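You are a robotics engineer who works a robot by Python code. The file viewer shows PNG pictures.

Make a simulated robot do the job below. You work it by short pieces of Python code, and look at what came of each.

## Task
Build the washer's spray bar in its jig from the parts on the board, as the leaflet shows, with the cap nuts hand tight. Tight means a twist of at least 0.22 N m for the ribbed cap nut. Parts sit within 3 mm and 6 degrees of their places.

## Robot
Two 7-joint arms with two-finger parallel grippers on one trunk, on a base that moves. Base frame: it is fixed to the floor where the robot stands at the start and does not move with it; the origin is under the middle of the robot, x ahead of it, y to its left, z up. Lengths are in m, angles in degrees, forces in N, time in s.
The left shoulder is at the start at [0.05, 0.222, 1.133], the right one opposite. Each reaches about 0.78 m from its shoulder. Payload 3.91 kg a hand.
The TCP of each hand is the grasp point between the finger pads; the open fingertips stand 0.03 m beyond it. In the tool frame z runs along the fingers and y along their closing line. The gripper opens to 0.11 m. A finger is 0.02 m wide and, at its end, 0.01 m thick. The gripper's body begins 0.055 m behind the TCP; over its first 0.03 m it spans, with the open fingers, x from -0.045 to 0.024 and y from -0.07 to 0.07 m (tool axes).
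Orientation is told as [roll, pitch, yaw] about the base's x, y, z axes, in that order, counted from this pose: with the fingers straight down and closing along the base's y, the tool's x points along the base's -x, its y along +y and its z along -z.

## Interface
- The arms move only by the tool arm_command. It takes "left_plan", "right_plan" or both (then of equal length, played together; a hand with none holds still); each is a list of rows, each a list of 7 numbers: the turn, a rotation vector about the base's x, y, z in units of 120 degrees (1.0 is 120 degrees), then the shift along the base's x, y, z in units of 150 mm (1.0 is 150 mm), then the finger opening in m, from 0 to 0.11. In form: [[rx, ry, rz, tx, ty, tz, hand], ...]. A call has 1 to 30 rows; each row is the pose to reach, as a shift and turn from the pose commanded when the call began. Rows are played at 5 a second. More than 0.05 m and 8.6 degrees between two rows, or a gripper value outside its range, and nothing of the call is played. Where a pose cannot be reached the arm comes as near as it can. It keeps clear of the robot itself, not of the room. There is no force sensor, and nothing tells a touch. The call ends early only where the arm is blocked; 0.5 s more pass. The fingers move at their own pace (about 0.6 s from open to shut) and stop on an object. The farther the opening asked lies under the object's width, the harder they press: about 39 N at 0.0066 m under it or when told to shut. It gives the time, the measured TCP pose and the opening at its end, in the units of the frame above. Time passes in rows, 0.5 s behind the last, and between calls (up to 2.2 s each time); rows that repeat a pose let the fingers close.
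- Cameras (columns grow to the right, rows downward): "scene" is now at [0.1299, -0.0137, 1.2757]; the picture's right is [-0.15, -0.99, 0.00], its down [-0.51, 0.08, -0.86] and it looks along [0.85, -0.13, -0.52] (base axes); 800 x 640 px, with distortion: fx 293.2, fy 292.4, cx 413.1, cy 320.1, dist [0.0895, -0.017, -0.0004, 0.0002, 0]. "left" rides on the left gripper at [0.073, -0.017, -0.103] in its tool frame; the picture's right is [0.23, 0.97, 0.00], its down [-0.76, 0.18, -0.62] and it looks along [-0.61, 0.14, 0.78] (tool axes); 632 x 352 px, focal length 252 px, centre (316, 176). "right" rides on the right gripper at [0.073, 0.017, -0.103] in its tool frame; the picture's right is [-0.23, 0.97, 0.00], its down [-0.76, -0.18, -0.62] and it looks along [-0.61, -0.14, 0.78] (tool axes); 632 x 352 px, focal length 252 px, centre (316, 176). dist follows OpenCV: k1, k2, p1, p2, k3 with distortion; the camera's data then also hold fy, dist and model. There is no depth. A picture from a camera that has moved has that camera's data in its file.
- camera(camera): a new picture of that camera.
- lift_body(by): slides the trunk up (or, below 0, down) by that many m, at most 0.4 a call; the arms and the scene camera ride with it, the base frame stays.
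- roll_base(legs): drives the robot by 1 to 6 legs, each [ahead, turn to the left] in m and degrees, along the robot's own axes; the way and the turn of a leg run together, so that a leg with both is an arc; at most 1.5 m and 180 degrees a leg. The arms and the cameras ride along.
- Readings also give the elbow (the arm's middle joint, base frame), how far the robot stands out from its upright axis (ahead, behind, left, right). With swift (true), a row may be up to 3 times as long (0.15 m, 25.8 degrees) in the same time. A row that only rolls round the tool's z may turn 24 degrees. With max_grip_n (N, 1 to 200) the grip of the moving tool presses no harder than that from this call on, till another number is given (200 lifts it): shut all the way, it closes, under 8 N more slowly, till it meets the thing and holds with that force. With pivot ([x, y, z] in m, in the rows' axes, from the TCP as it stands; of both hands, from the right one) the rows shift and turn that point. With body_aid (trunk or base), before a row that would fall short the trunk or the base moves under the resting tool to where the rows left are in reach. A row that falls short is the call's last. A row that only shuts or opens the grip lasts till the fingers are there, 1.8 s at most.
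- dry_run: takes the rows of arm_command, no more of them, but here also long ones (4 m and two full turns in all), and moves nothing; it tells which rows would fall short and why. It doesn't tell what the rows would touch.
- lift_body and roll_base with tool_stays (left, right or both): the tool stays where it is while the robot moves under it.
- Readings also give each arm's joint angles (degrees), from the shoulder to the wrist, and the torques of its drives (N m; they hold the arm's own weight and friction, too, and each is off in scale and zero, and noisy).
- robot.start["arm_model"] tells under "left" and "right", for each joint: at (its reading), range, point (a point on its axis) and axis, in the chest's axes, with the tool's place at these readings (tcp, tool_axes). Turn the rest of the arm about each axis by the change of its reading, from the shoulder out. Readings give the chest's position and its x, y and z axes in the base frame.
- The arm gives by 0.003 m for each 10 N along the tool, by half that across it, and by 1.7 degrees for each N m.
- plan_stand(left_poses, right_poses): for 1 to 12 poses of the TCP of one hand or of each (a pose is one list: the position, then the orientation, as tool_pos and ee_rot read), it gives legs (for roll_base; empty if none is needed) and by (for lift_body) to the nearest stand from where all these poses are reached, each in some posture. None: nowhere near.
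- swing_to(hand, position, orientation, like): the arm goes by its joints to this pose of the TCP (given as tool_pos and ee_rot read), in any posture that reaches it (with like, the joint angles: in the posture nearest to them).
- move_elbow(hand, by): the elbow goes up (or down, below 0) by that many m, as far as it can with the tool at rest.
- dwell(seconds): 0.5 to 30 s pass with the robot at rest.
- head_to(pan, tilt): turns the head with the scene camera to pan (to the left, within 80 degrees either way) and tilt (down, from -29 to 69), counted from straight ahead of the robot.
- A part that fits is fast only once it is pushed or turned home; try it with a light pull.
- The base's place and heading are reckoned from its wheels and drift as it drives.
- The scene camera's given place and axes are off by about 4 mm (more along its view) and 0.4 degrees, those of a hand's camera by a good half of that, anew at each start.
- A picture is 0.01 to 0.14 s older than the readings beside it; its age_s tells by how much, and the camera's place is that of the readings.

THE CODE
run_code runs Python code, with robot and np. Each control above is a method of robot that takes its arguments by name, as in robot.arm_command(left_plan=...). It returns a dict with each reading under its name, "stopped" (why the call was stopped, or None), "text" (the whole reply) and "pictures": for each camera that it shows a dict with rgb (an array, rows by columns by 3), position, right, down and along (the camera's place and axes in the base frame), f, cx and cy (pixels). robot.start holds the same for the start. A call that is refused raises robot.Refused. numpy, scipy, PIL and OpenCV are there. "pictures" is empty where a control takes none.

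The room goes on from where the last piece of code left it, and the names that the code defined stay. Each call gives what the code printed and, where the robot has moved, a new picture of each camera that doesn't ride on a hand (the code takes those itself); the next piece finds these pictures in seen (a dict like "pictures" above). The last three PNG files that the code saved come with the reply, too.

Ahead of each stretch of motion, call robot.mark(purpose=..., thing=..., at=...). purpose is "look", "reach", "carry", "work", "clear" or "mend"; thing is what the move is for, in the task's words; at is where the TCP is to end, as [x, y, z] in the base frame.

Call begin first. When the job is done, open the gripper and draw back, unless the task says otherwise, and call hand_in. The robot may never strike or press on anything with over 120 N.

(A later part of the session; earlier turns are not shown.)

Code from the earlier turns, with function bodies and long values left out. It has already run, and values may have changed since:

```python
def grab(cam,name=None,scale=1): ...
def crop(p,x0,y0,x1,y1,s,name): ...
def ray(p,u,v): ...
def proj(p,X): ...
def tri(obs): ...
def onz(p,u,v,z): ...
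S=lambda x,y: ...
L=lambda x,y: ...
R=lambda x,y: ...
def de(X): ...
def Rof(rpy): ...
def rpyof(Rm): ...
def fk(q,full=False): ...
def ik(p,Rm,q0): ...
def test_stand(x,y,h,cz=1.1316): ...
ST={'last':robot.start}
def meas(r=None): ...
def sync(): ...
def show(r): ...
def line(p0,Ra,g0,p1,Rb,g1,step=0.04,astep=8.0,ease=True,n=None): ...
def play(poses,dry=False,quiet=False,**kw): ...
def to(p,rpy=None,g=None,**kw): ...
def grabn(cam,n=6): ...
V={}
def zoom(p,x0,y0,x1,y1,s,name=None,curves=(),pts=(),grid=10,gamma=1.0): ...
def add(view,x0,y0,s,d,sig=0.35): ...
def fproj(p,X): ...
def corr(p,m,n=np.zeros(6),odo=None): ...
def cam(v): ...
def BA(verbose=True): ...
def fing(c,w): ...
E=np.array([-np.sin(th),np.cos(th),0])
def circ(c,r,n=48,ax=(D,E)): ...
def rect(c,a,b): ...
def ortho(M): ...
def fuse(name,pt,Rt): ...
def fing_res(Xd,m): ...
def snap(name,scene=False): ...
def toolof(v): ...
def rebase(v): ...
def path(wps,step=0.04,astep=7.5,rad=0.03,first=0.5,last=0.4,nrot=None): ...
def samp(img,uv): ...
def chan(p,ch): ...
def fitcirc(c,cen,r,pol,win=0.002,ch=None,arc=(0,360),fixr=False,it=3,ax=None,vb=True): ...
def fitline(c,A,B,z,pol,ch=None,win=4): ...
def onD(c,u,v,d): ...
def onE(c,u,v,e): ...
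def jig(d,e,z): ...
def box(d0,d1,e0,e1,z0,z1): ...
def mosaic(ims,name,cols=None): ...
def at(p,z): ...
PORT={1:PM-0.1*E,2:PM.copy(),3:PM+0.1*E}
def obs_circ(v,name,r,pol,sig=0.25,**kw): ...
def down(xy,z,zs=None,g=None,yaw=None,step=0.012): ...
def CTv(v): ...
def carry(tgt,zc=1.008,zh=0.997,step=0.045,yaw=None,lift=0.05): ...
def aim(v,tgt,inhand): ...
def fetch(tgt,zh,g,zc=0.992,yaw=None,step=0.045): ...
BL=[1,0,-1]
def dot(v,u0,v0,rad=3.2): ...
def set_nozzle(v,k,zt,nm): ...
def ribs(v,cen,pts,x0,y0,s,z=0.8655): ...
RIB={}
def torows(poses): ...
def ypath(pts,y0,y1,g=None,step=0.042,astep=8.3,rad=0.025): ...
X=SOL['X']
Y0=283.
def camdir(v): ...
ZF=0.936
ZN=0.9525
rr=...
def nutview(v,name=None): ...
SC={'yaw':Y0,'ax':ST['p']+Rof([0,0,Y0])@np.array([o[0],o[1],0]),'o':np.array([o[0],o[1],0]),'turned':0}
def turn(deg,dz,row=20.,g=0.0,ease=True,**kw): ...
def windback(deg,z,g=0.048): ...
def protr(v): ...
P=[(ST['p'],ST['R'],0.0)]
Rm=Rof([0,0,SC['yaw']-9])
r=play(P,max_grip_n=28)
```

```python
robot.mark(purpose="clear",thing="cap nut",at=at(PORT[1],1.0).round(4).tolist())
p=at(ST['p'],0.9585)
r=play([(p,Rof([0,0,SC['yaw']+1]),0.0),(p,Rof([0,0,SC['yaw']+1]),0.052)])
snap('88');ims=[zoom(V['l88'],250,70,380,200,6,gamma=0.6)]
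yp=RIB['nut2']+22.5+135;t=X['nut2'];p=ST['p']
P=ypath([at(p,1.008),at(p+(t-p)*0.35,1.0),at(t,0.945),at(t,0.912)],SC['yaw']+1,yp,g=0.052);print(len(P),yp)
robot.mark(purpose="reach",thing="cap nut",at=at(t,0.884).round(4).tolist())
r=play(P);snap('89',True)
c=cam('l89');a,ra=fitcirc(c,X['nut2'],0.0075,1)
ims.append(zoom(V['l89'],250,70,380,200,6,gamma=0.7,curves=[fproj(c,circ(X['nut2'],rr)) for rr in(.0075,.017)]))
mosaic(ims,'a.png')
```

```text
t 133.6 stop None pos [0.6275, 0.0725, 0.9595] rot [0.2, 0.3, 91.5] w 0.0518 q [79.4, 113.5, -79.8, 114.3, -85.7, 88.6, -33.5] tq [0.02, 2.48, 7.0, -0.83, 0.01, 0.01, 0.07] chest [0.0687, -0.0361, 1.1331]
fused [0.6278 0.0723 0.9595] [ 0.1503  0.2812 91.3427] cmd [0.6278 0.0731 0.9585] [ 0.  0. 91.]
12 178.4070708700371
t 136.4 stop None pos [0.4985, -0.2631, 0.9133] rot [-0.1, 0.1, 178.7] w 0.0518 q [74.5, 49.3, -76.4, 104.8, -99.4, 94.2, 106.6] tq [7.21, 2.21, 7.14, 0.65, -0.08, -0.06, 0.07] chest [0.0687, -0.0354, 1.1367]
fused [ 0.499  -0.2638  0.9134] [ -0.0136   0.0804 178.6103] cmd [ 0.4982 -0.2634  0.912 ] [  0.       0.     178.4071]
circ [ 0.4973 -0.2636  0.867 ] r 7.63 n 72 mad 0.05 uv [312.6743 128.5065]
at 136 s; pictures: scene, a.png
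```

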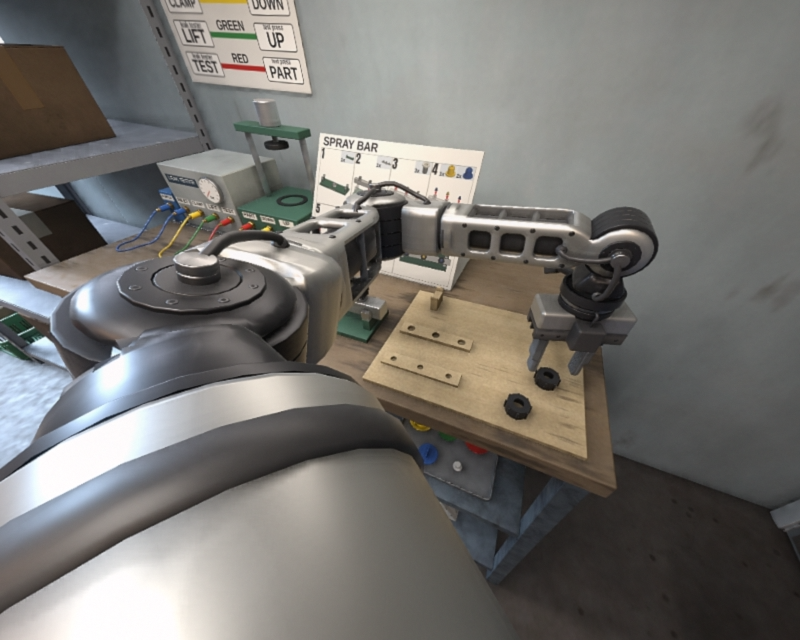

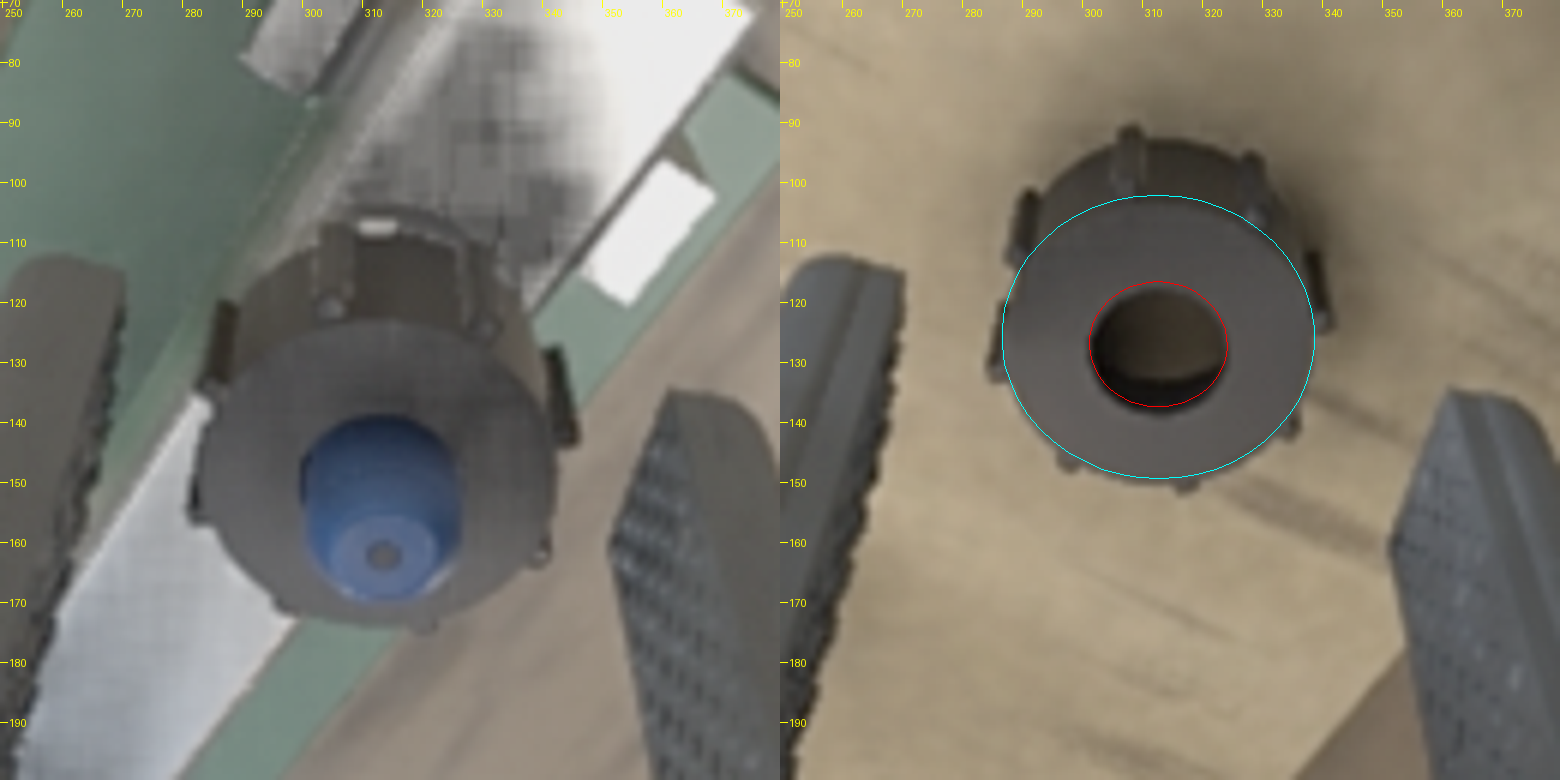

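```python
def take_nut(v,a,yp,n1,n2):
    rebase(v)
    r=play(down(a,0.884,yaw=yp));snap(n1)
    pt,Rt=toolof('l'+n1);zt=(pt[2]+0.884)/2-0.867;o,_=fitcirc(CTv('l'+n1),[0,0,zt],0.0076,1);print('in tool',o)
    assert abs(o[1])<0.0012 and abs(o[0])<0.0012
    r=play([(ST['p'],ST['R'],0.0)],max_grip_n=28);snap(n2)
    o,_=fitcirc(CTv('l'+n2),[0,0,zt],0.0076,1)
    assert 0.033<r['left_grip_width']<0.038
    return o
o=take_nut('l89',a,yp,'90','91');ZT=o[2]
p=ST['p'];t=PORT[2]-0.0007*E;Y0=302.
P=ypath([at(p,0.94),at(p+(t-p)*0.55,1.02),at(t,1.024),at(t,1.010)],yp,Y0);print(len(P))
rr=robot.dry_run(left_plan=torows(P));print(rr['text'])
if 'every row' in rr['text']:
    robot.mark(purpose="carry",thing="cap nut",at=at(t,0.965).round(4).tolist())
    r=play(P);snap('92',True)
    c=cam('l92')
    mosaic([zoom(V['l91'],250,70,380,200,6,gamma=0.7),zoom(V['l92'],250,60,380,190,6,gamma=0.7,curves=[fproj(c,circ(at(t,z),rr)) for z,rr in((ZF,.0107),(.9135,.0146))])],'a.png')
```

```text
t 137.5 stop None pos [0.4973, -0.2642, 0.8839] rot [0.0, 0.1, 178.4] w 0.0518 q [71.4, 49.0, -77.9, 104.3, -102.3, 91.0, 106.4] tq [7.63, 1.48, 6.82, 0.48, -0.05, -0.05, 0.15] chest [0.0687, -0.0353, 1.1367]
fused [ 0.4966 -0.2644  0.8835] [  0.034    0.1015 178.299 ] cmd [ 0.4973 -0.2636  0.884 ] [  0.       0.     178.4071]
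circ [ 0.0016 -0.0002  0.0167] r 7.57 n 72 mad 0.05 uv [313.4855 148.3637]
in tool [ 0.0016 -0.0002  0.0167]
Traceback (most recent call last):
  File "code69", line 11, in <module>
    o=take_nut('l89',a,yp,'90','91');ZT=o[2]
  File "code69", line 6, in take_nut
    assert abs(o[1])<0.0012 and abs(o[0])<0.0012
           ^^^^^^^^^^^^^^^^^^^^^^^^^^^^^^^^^^^^^
AssertionError
at 138 s; pictures: scene
```

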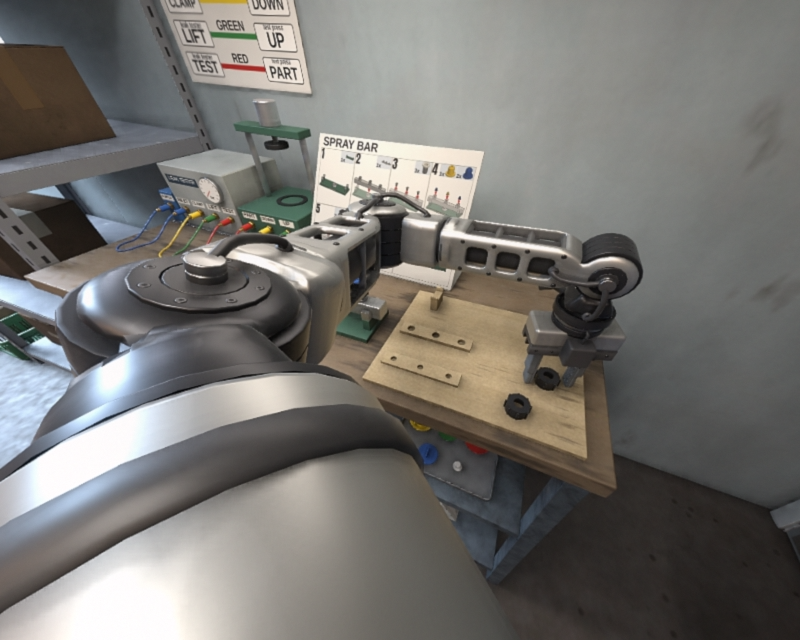

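```python
p=ST['p']+ST['R']@np.array([0.0014,-0.0002,0])
r=play([(p,ST['R'],ST['g']),(p,ST['R'],0.0)],max_grip_n=28);snap('91')
ZT=0.0167;o,_=fitcirc(CTv('l91'),[0,0,ZT],0.0076,1)
assert 0.033<r['left_grip_width']<0.038
p=ST['p'];t=PORT[2]-0.0007*E;Y0=302.
P=ypath([at(p,0.94),at(p+(t-p)*0.55,1.02),at(t,1.024),at(t,1.010)],yp,Y0);print(len(P))
rr=robot.dry_run(left_plan=torows(P));print(rr['text'])
if 'every row' in rr['text']:
    robot.mark(purpose="carry",thing="cap nut",at=at(t,0.965).round(4).tolist())
    r=play(P);snap('92',True)
    c=cam('l92')
    mosaic([zoom(V['l91'],250,70,380,200,6,gamma=0.7),zoom(V['l92'],250,70,380,200,6,gamma=0.7,curves=[fproj(c,circ(at(t,z),rr)) for z,rr in((ZF,.0107),(.9135,.0146))])],'a.png')
```

```text
t 139.0 stop None pos [0.4981, -0.2626, 0.8848] rot [0.0, 0.1, 178.3] w 0.0364 q [71.4, 49.0, -77.9, 104.2, -102.3, 90.9, 106.1] tq [7.19, 2.27, 6.92, 0.41, -0.07, 0.03, 0.14] chest [0.0687, -0.0354, 1.1367]
fused [ 0.4987 -0.2637  0.884 ] [  0.0415   0.0966 178.2993] cmd [ 0.4987 -0.2634  0.884 ] [  0.       0.     178.4071]
circ [-0.0003  0.      0.0167] r 7.64 n 72 mad 0.04 uv [313.1157 151.2606]
16
every row is in reach
t 142.7 stop None pos [0.6571, 0.1697, 1.0114] rot [0.0, 0.0, -58.3] w 0.0364 q [76.0, 121.7, -71.2, 101.0, -81.6, 95.3, 156.8] tq [-0.91, 3.8, 7.22, -0.75, -0.02, 0.08, 0.14] chest [0.0682, -0.0362, 1.1311]
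fused [0.658  0.1701 1.0109] [  0.0477   0.0822 -58.3189] cmd [0.6585 0.1682 1.01  ] [  0.   0. -58.]
at 143 s; pictures: scene, a.png
```

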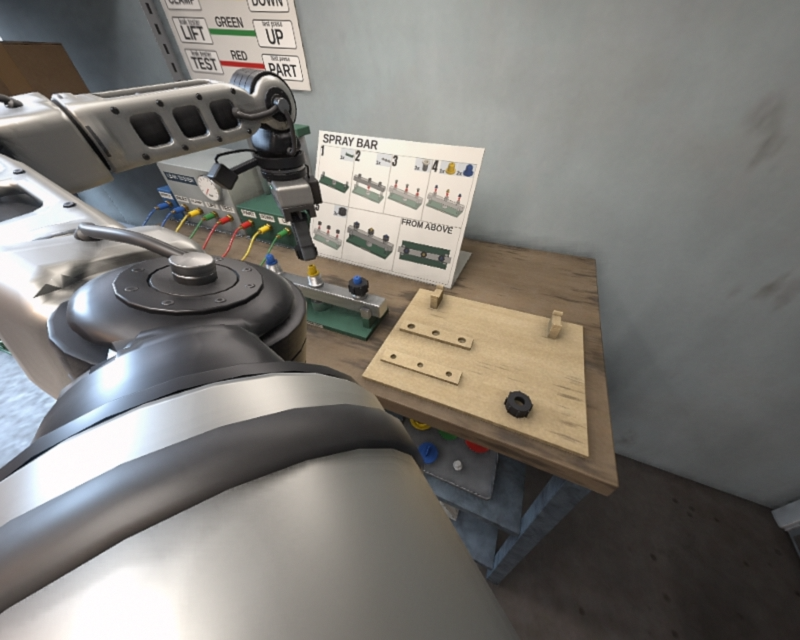

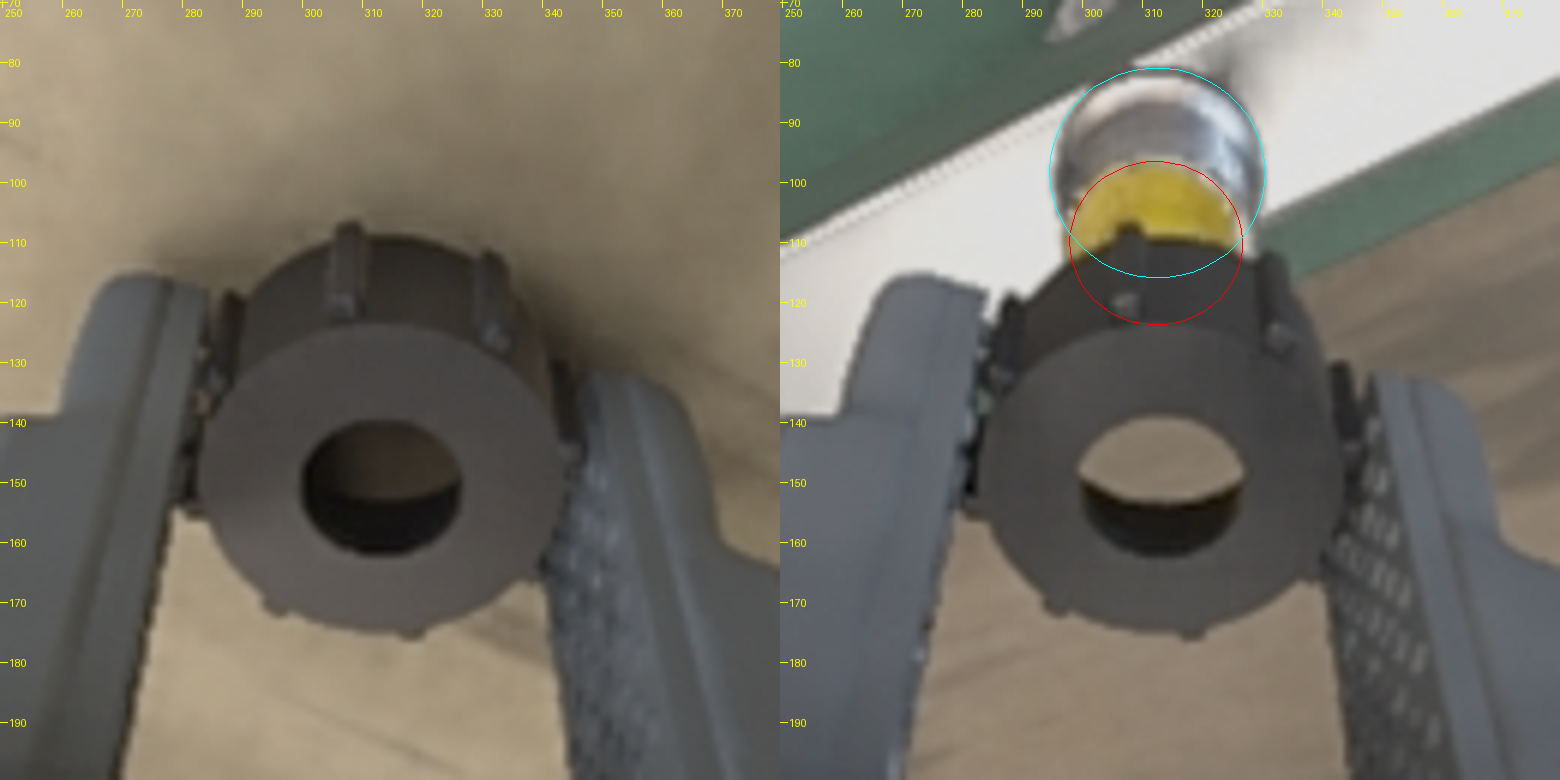

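```python
def over_nozzle(v,t,pol,nm):
    c=cam(v);a0=camdir(v)
    nf,_=fitcirc(c,at(t,ZF),0.0107,pol,arc=(a0-70,a0+70),ch=BL,win=.002,fixr=True)
    cc,_=fitcirc(c,at(nf,0.9135),0.0146,-1,arc=(a0-75,a0+75),win=.0015,fixr=True)
    assert np.linalg.norm((nf-cc)[:2])<0.0018
    b=(nf+cc)/2
    rebase(v);tt=b-Rof([0,0,Y0])@np.array([o[0],o[1],0]);print(tt,tt-ST['p'])
    r=play(down(tt,0.9755,yaw=Y0))
    snap(nm);ct=CTv('l'+nm);pt,Rt=toolof('l'+nm)
    zoom(V['l'+nm],260,80,370,190,10,'a.png',gamma=0.6,curves=[fproj(ct,circ([o[0],o[1],z],rr,ax=np.eye(3)[:2])) for z,rr in((ZT,.0076),(pt[2]-ZN,.005),(pt[2]-ZN,.0014),(pt[2]-.9135,.0146))])
over_nozzle('l92',t,-1,'93')
```

```text
circ [0.6584 0.1676 0.936 ] r 10.70 n 72 mad 0.07 uv [311.7062 111.0234]
circ [0.6591 0.1674 0.9135] r 14.60 n 52 mad 0.09 uv [312.4564 100.3972]
[0.6586 0.1678 0.9247] [ 0.0006 -0.0023 -0.0861]
t 144.0 stop None pos [0.6584, 0.1663, 0.9739] rot [-0.1, 0.1, -57.5] w 0.0364 q [75.4, 121.6, -77.6, 102.4, -82.7, 88.3, 158.0] tq [-0.86, 4.17, 7.29, -0.83, 0.0, 0.13, 0.16] chest [0.0683, -0.0362, 1.1311]
fused [0.6588 0.1661 0.974 ] [  0.0024   0.052  -57.5507] cmd [0.6586 0.1678 0.9755] [  0.   0. -58.]
at 144 s; pictures: scene, a.png
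```

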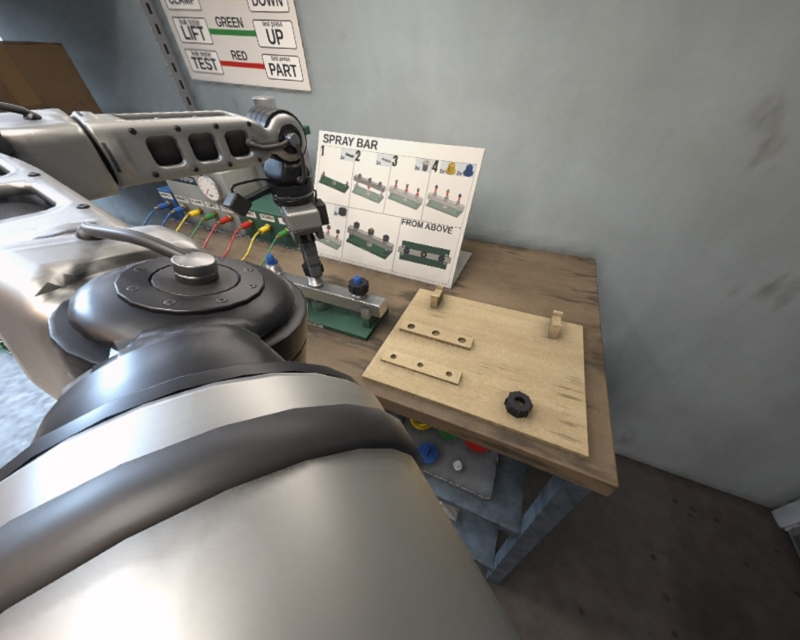

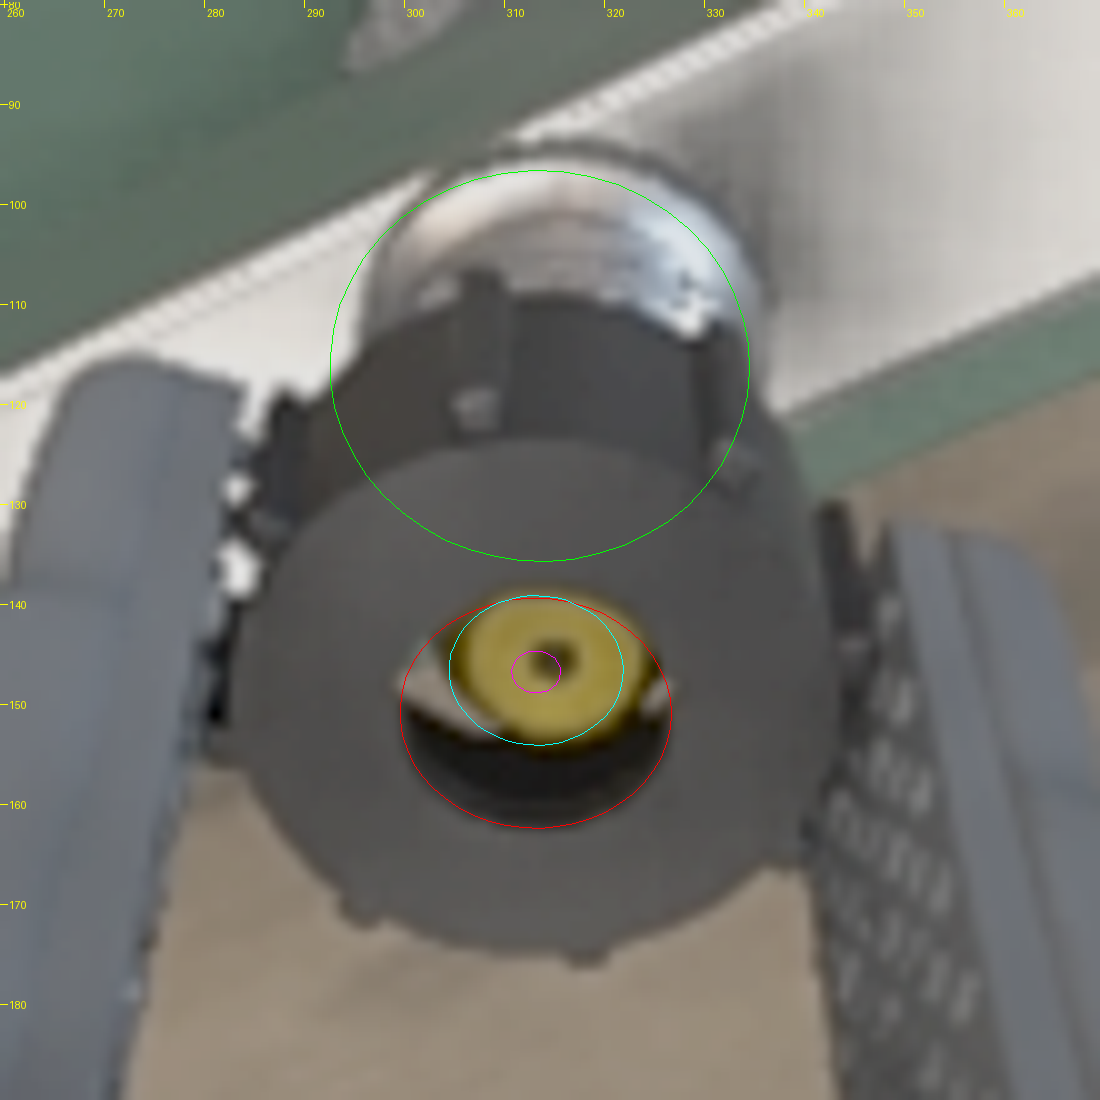

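```python
def onto_thread(v,u0,v0,nm):
    ct=CTv(v);pt,Rt=toolof(v);u,w=dot(v,u0,v0)
    q=onz(ct,u,w,pt[2]-ZN);q2,_=fitcirc(ct,[q[0],q[1],pt[2]-.9135],0.0146,-1,arc=(-75,60),win=.0018,fixr=True)
    dlt=Rt@np.r_[((q+q2)/2-o)[:2],0];print(u,w,q,q2,dlt)
    assert np.linalg.norm(dlt)<0.0025
    p=ST['p']+dlt*[1,1,0];z0=p[2];dz=0.9622-(0.6*pt[2]+0.4*z0)
    r=play([(at(p,z0+dz*k),ST['R'],0.0) for k in(0.03,0.3,0.58,0.82,1)])
    snap(nm,True);return r
r=onto_thread('l93',314.8,145.6,'94')
def protr(v,u0=313.3,v0=158.5,ch=[-1,0,1]):
    ct=CTv(v);cc,_=fitcirc(ct,[0.0,0,ZT],0.0076,-1,arc=(-70,70),fixr=True,ch=ch,win=.0018,vb=False)
    u,w=dot(v,u0,v0);d=ray(ct,u,w);k=(cc[0]-d[0][0])/d[1][0];q=d[0]+d[1]*k
    print('dot %.1f %.1f protrusion %.2f dy %.2f nut x %.2f y %.2f'%(u,w,(ZT-q[2])*1000,(q[1]-cc[1])*1000,cc[0]*1000,cc[1]*1000));return (ZT-q[2])*1000
protr('l94',313,156,ch=[1,0,-1])
zoom(V['l94'],260,80,370,190,8,'a.png',gamma=0.6)
```

```text
circ [0.0007 0.0013 0.0605] r 14.60 n 65 mad 0.07 uv [315.6539 116.3073]
314.9575963169372 145.50060576690086 [0.0008 0.0008 0.0215] [0.0007 0.0013 0.0605] [0.0003 0.0014 0.    ]
t 145.2 stop None pos [0.6585, 0.1686, 0.964] rot [-0.1, 0.1, -57.5] w 0.0364 q [75.1, 121.5, -79.4, 102.1, -82.9, 86.5, 157.6] tq [-1.56, 2.5, 5.34, -0.64, 0.15, -0.41, 0.11] chest [0.0678, -0.0362, 1.1312]
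fused [0.6593 0.1681 0.9641] [ -0.0831   0.1385 -57.528 ] cmd [0.6589 0.1692 0.9631] [  0.   0. -58.]
dot 312.4 157.8 protrusion 6.80 dy -0.39 nut x -0.18 y 0.01
at 145 s; pictures: scene, a.png
```

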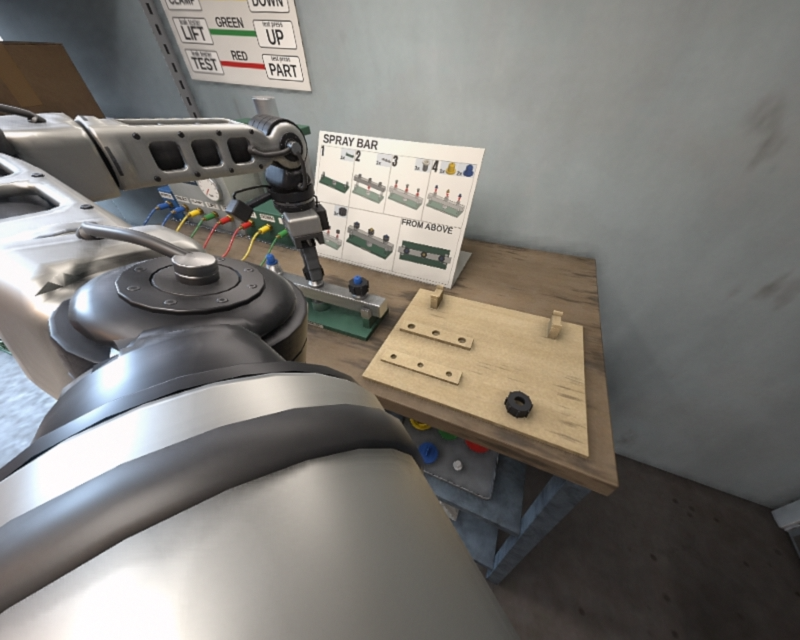

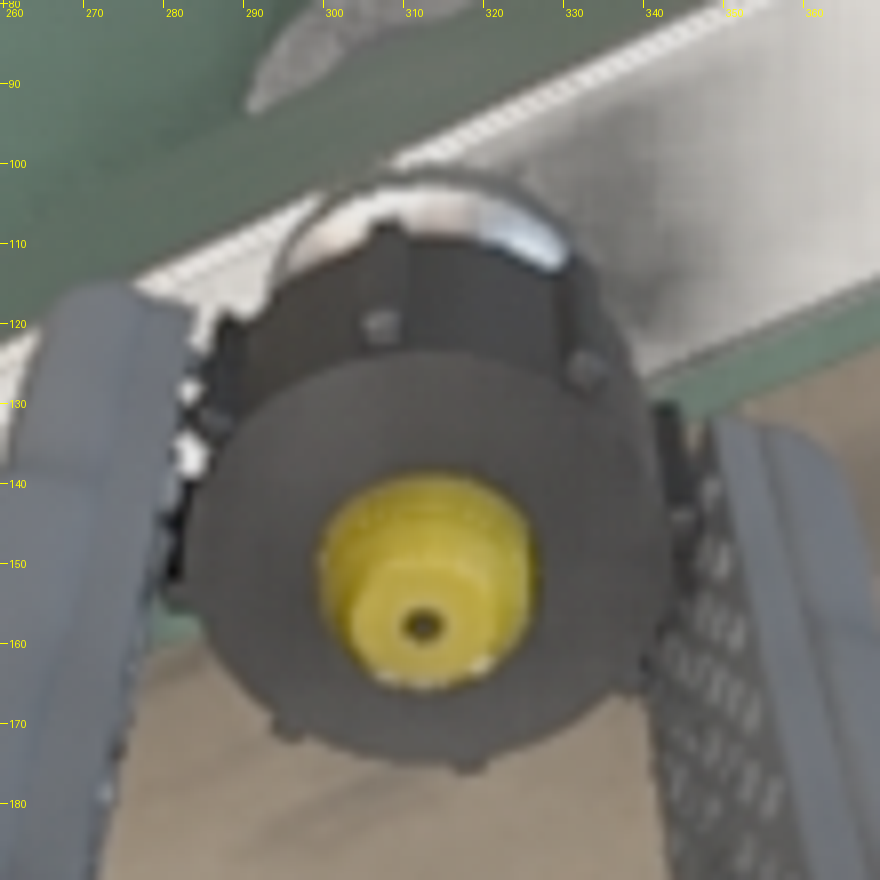

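```python
SC={'yaw':Y0,'ax':ST['p']+Rof([0,0,Y0])@np.array([o[0],o[1],0]),'o':np.array([o[0],o[1],0]),'turned':0}
robot.mark(purpose="work",thing="cap nut",at=at(PORT[2],0.959).round(4).tolist())
r=turn(315,-0.002,row=23)
snap('95',True);protr('l95',313,158,ch=[1,0,-1])
zoom(V['l95'],260,80,370,190,8,'a.png',gamma=0.6)
```

```text
t 148.6 stop None pos [0.6588, 0.168, 0.9629] rot [0.0, -0.2, -12.5] w 0.0364 q [83.5, 121.1, -83.0, 102.5, -86.5, 90.5, -156.9] tq [-1.35, 0.31, 5.26, 0.45, 0.55, 0.04, 0.01] chest [0.0678, -0.0352, 1.1302]
turned 315 cmd z 0.9611 yaw lag 0.50 tq7 0.01
fused [0.6592 0.1686 0.9631] [ -0.009   -0.242  -12.5531] cmd [0.6588 0.169  0.9611] [  0.   0. -13.]
dot 312.0 159.0 protrusion 7.85 dy -0.46 nut x -0.28 y -0.09
at 149 s; pictures: scene, a.png
```

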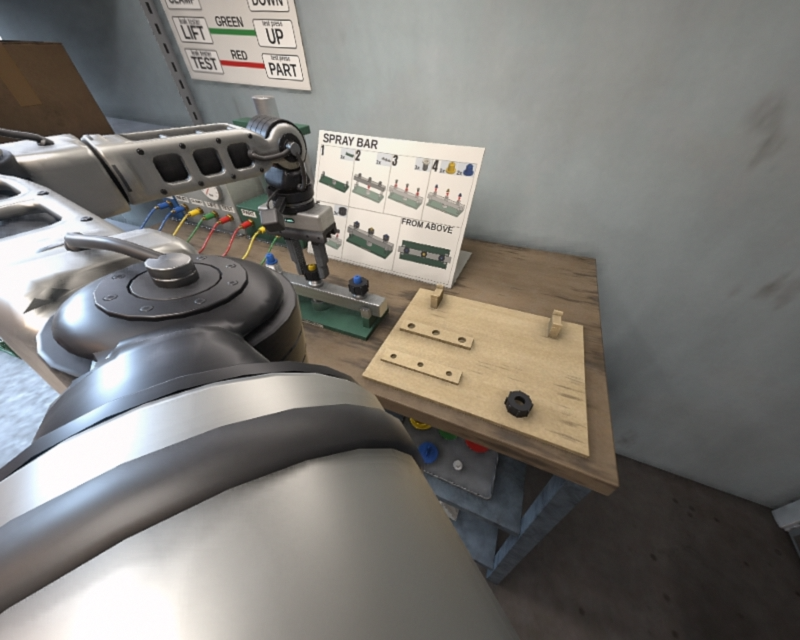

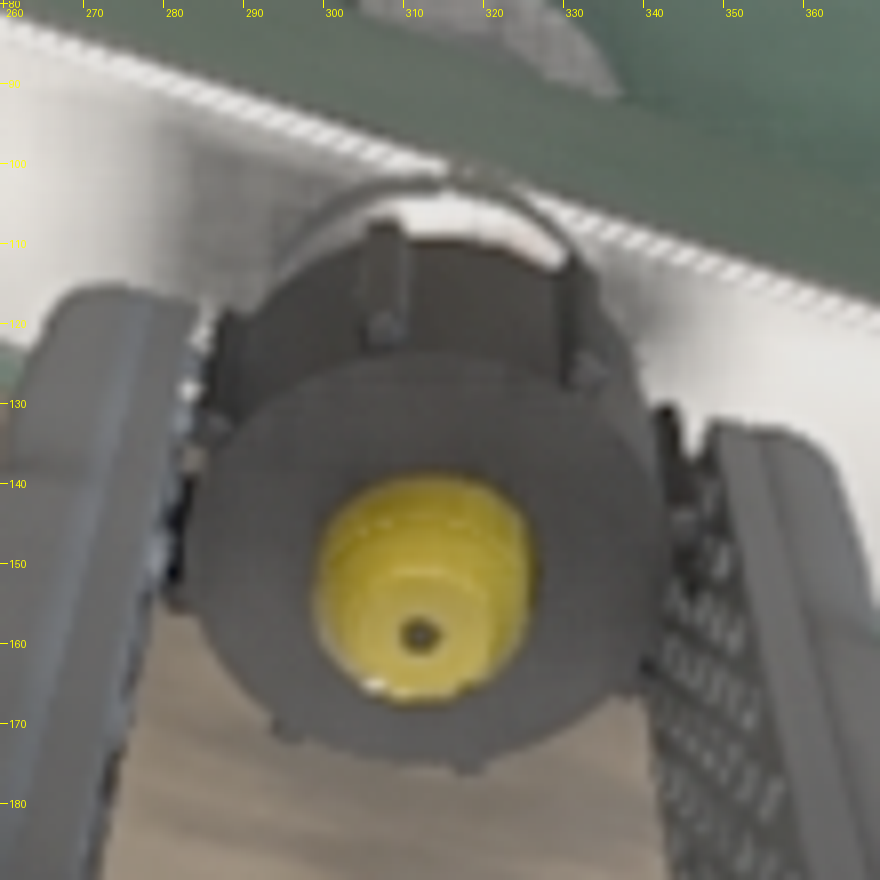

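```python
def stroke(back,deg,z,nm,ch):
    r=windback(back,z)
    r=play([(ST['p'],ST['R'],0.0)],max_grip_n=28,quiet=True);print('w',r['left_grip_width'])
    r=turn(deg,-deg/360*0.002-0.0004,row=23)
    snap(nm);h=protr('l'+nm,313,160,ch=ch);return r,h
YC=[1,0,-1]
r,h=stroke(270,270,0.963,'96',YC);ims=[zoom(V['l96'],260,80,370,190,7,gamma=0.6)]
if not r['stopped'] and abs(r['left_joint torques'][6]-0.05)<0.13:
    r,h=stroke(270,270,0.9615,'97',YC);ims.append(zoom(V['l97'],260,80,370,190,7,gamma=0.6))
mosaic(ims,'a.png')
```

```text
t 152.2 stop None pos [0.6581, 0.1671, 0.9629] rot [0.1, 0.0, -102.4] w 0.0481 q [77.7, 121.4, -80.7, 102.7, -84.2, 87.4, 113.1] tq [-1.04, 3.0, 7.72, -0.32, -0.03, -0.03, 0.11] chest [0.0681, -0.0358, 1.1317]
w 0.0363
t 155.9 stop None pos [0.6602, 0.1678, 0.9599] rot [0.1, -0.2, -12.6] w 0.0363 q [84.5, 120.9, -84.4, 102.5, -87.2, 90.1, -156.8] tq [-0.73, 1.55, 7.5, 0.26, 0.41, 0.03, 0.04] chest [0.0695, -0.0351, 1.1334]
turned 585 cmd z 0.9611 yaw lag 0.40 tq7 0.04
fused [0.6603 0.1681 0.9609] [  0.1169  -0.2017 -12.629 ] cmd [0.6588 0.169  0.9611] [  0.   0. -13.]
dot 312.6 159.7 protrusion 9.49 dy -0.48 nut x 0.43 y 0.13
t 159.5 stop None pos [0.6581, 0.1676, 0.9612] rot [0.1, -0.2, -102.6] w 0.0481 q [77.2, 121.5, -80.7, 102.4, -83.8, 86.9, 112.8] tq [-0.69, 4.09, 7.31, -0.8, -0.01, -0.05, 0.09] chest [0.0677, -0.0359, 1.1298]
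w 0.0362
t 163.6 stop None pos [0.6606, 0.1676, 0.9585] rot [0.2, -0.1, -12.8] w 0.0362 q [83.2, 120.8, -83.5, 102.4, -86.7, 89.9, -157.0] tq [-0.88, 1.15, 7.21, 0.45, 0.52, 0.06, 0.03] chest [0.0679, -0.0357, 1.1302]
turned 855 cmd z 0.9596 yaw lag 0.20 tq7 0.03
fused [0.6607 0.1678 0.9588] [  0.1926  -0.0432 -12.8451] cmd [0.6588 0.169  0.9596] [  0.   0. -13.]
dot 312.7 161.0 protrusion 10.49 dy -0.39 nut x 0.34 y 0.10
at 164 s; pictures: scene, a.png
```

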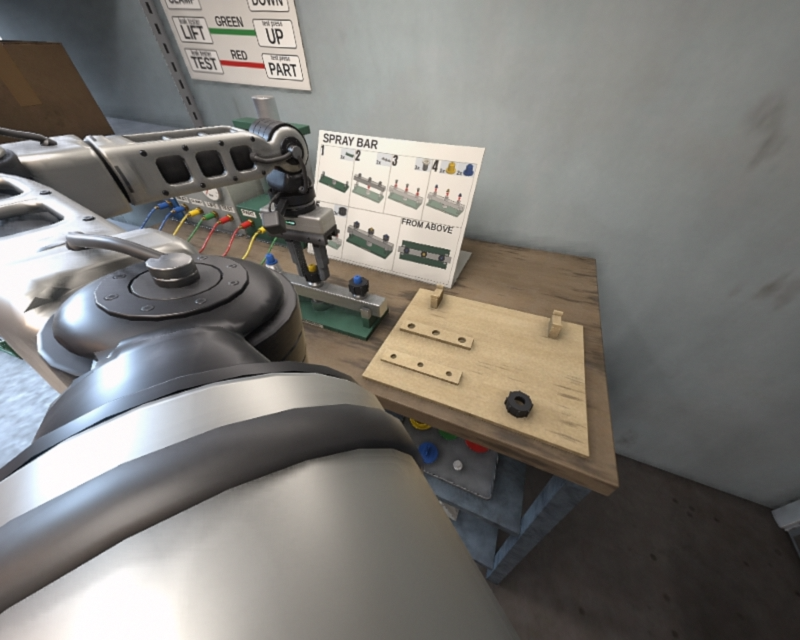

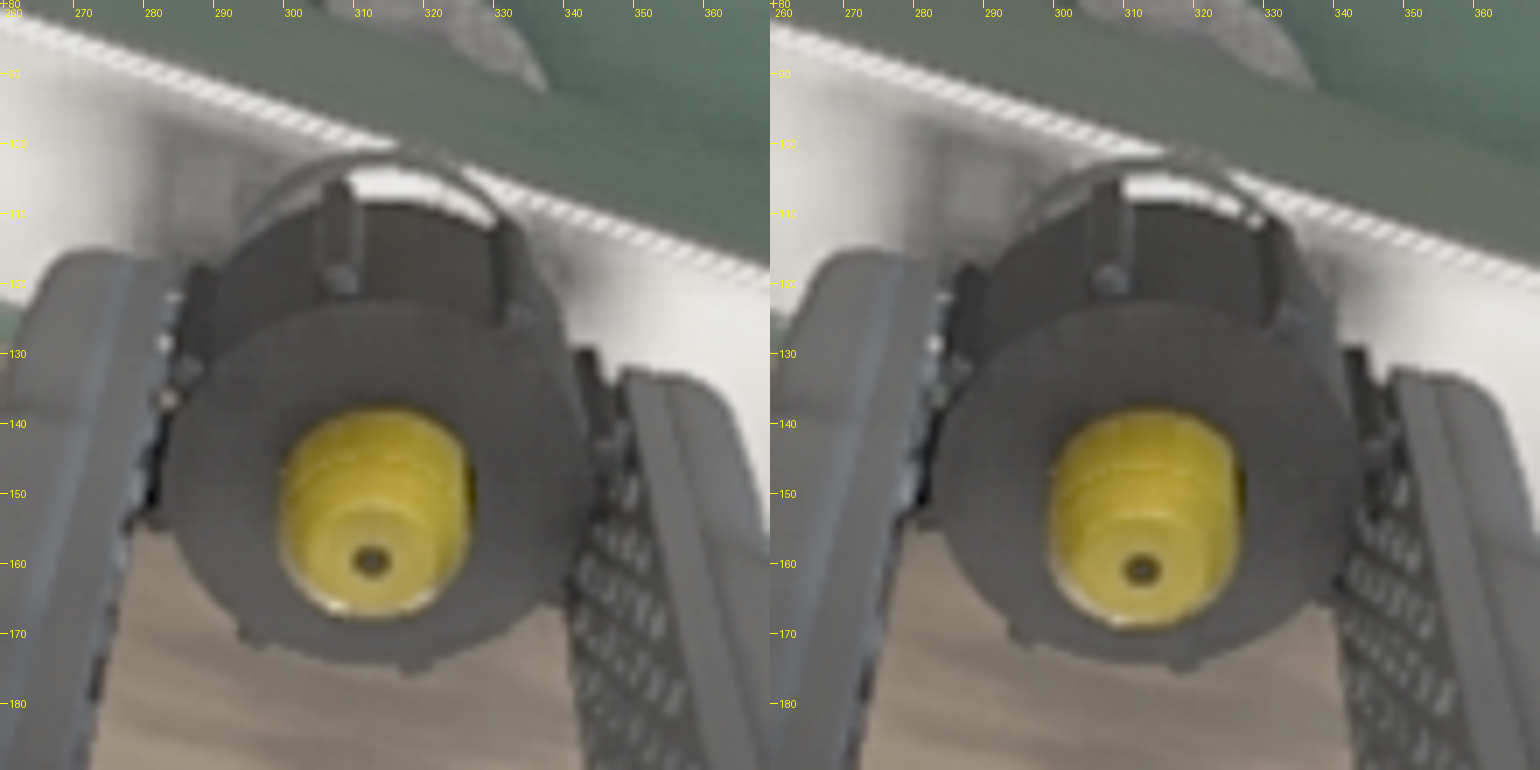

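```python
def tighten(first,nm,ch,room):
    r=turn(first,-first/360*0.002,row=23);done=first;hist=[]
    while True:
        tq=0.05-r['left_joint torques'][6];hist.append((SC['turned'],round(tq,2)))
        if r['stopped'] or tq>=0.35 or done>=room-1: break
        d=35 if tq<0.12 else 24 if tq<0.22 else 14 if tq<0.3 else 9
        d=min(d,room-done);r=turn(d,-d/360*0.002,row=23,ease=False);done+=d
    print(hist);snap(nm,True);protr('l'+nm,313,162,ch=ch);return r
r=windback(315,0.960)
r=play([(ST['p'],ST['R'],0.0)],max_grip_n=28,quiet=True);print('w',r['left_grip_width'])
r=tighten(180,'98',YC,322)
zoom(V['l98'],260,80,370,190,8,'a.png',gamma=0.6)
```

```text
t 167.5 stop None pos [0.6591, 0.1682, 0.9589] rot [0.2, 0.0, -57.6] w 0.0484 q [77.5, 121.3, -82.2, 102.7, -84.5, 85.7, 158.1] tq [-1.44, 3.94, 7.2, -0.78, 0.03, 0.13, 0.07] chest [0.0697, -0.0351, 1.1372]
w 0.0361
t 170.7 stop None pos [0.659, 0.1701, 0.9588] rot [0.3, 0.0, 122.6] w 0.0361 q [80.0, 121.2, -82.0, 102.1, -84.9, 88.6, -22.1] tq [-0.84, 0.41, 7.3, 0.24, 0.56, -0.67, 0.04] chest [0.0673, -0.0357, 1.1288]
turned 1035 cmd z 0.959 yaw lag 0.60 tq7 0.04
t 171.5 stop None pos [0.6593, 0.1703, 0.9586] rot [0.3, 0.0, 87.5] w 0.0361 q [79.3, 121.2, -81.0, 102.1, -84.5, 88.9, -57.2] tq [-0.81, 1.64, 7.32, 0.24, 0.68, -0.5, -0.04] chest [0.0692, -0.0355, 1.1245]
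turned 1070 cmd z 0.9588 yaw lag 0.50 tq7 -0.04
t 172.4 stop None pos [0.6595, 0.1701, 0.9585] rot [0.1, -0.1, 52.8] w 0.0361 q [81.1, 121.1, -82.4, 102.3, -85.6, 89.2, -91.6] tq [-0.96, 1.48, 7.33, 0.76, 0.73, -0.1, -0.2] chest [0.0679, -0.0362, 1.1276]
turned 1105 cmd z 0.9586 yaw lag 0.80 tq7 -0.2
t 173.2 stop None pos [0.6595, 0.17, 0.9584] rot [0.1, -0.1, 39.1] w 0.0361 q [80.6, 121.1, -82.2, 102.3, -85.5, 88.8, -105.4] tq [-1.11, 1.27, 6.65, 1.08, 0.81, -0.12, -0.29] chest [0.0677, -0.0363, 1.1276]
turned 1119 cmd z 0.9585 yaw lag 1.10 tq7 -0.29
t 173.8 stop None pos [0.6595, 0.1699, 0.9584] rot [0.1, -0.2, 29.9] w 0.0361 q [80.9, 121.2, -81.7, 102.4, -85.6, 89.4, -114.6] tq [-1.27, 1.0, 6.51, 0.31, 0.42, -0.01, -0.2] chest [0.0682, -0.0353, 1.1253]
turned 1128 cmd z 0.9585 yaw lag 0.90 tq7 -0.2
t 174.3 stop None pos [0.6598, 0.1693, 0.9576] rot [0.2, -0.1, 16.5] w 0.0361 q [80.4, 121.1, -81.5, 102.3, -85.3, 89.2, -128.1] tq [-1.45, 1.76, 5.99, 0.7, 0.49, 0.3, -0.49] chest [0.0682, -0.0354, 1.1253]
turned 1142 cmd z 0.9584 yaw lag 1.50 tq7 -0.49
[(1035, 0.01), (1070, 0.09), (1105, 0.25), (1119, 0.34), (1128, 0.25), (1142, 0.54)]
fused [0.6604 0.1689 0.9578] [ 0.2242 -0.1124 16.3688] cmd [0.6588 0.1688 0.9584] [ 0.  0. 15.]
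dot 312.7 161.8 protrusion 11.24 dy -0.50 nut x 0.35 y 0.23
at 174 s; pictures: scene, a.png
```

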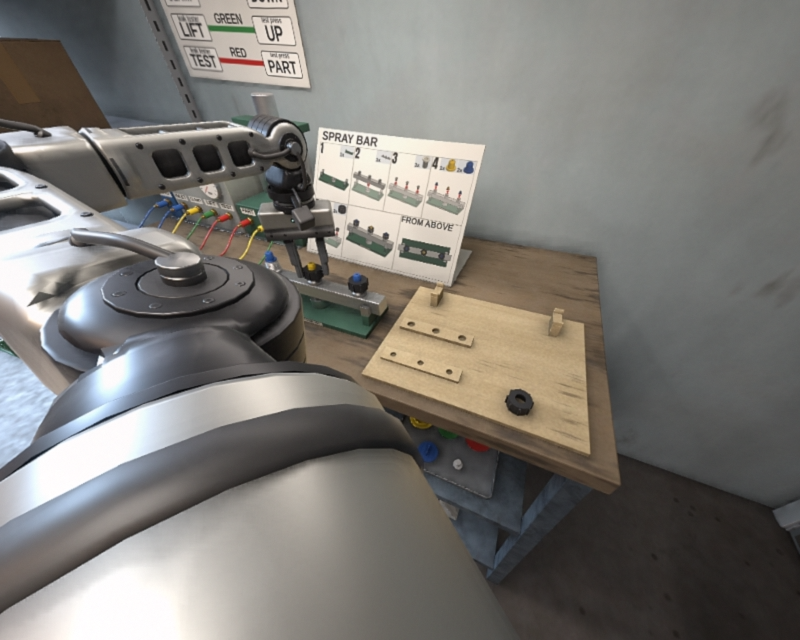

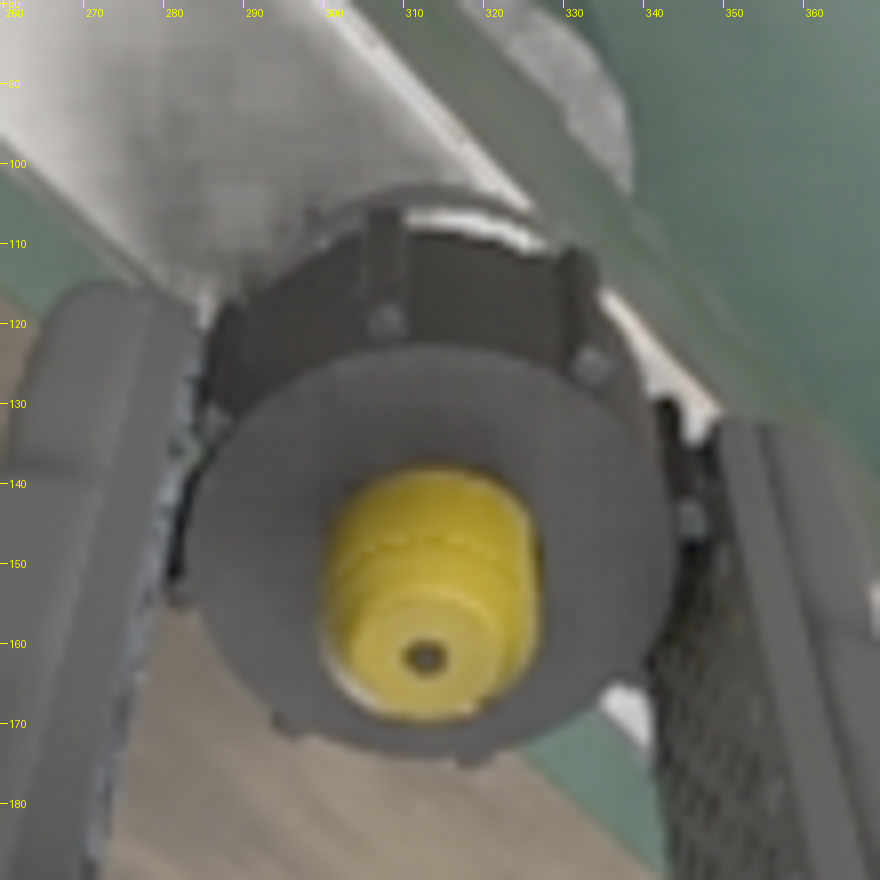

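```python
robot.mark(purpose="clear",thing="cap nut",at=at(PORT[2],1.0).round(4).tolist())
p=at(ST['p'],0.959)
r=play([(p,Rof([0,0,SC['yaw']+1]),0.0),(p,Rof([0,0,SC['yaw']+1]),0.052)])
snap('99');ims=[zoom(V['l99'],250,70,380,200,6,gamma=0.6)]
yp=RIB['nut1']+22.5+90;t=X['nut1'];p=ST['p']
P=ypath([at(p,1.012),at(p+(t-p)*0.42,1.008),at(t,0.945),at(t,0.910)],SC['yaw']+1,yp,g=0.052);print(len(P),yp)
robot.mark(purpose="reach",thing="cap nut",at=at(t,0.884).round(4).tolist())
r=play(P);snap('100',True)
c=cam('l100');a,ra=fitcirc(c,X['nut1'],0.0075,1)
ims.append(zoom(V['l100'],250,70,380,200,6,gamma=0.7,curves=[fproj(c,circ(X['nut1'],rr)) for rr in(.0075,.017)]))
mosaic(ims,'a.png')
```

```text
t 175.0 stop None pos [0.6585, 0.1656, 0.9582] rot [0.1, -0.1, 16.5] w 0.0522 q [80.3, 121.2, -81.5, 102.7, -85.3, 89.2, -127.7] tq [-1.27, 3.42, 7.22, -0.58, -0.05, 0.02, 0.08] chest [0.0681, -0.0355, 1.1253]
fused [0.6586 0.1668 0.9584] [ 0.1203 -0.1072 16.3977] cmd [0.6588 0.1688 0.959 ] [ 0.  0. 16.]
17 145.25785641066193
t 178.8 stop None pos [0.4394, -0.2066, 0.91] rot [-0.1, 0.0, 145.9] w 0.0522 q [71.6, 55.4, -75.0, 124.3, -98.9, 95.5, 87.0] tq [5.8, 2.78, 6.37, 0.59, 0.0, -0.01, 0.1] chest [0.069, -0.0354, 1.1288]
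fused [ 0.4403 -0.2078  0.9096] [ -0.0662   0.0237 145.8728] cmd [ 0.4404 -0.2048  0.91  ] [  0.       0.     145.2579]
circ [ 0.4407 -0.2047  0.867 ] r 7.57 n 72 mad 0.04 uv [308.8233 130.0822]
at 179 s; pictures: scene, a.png
```

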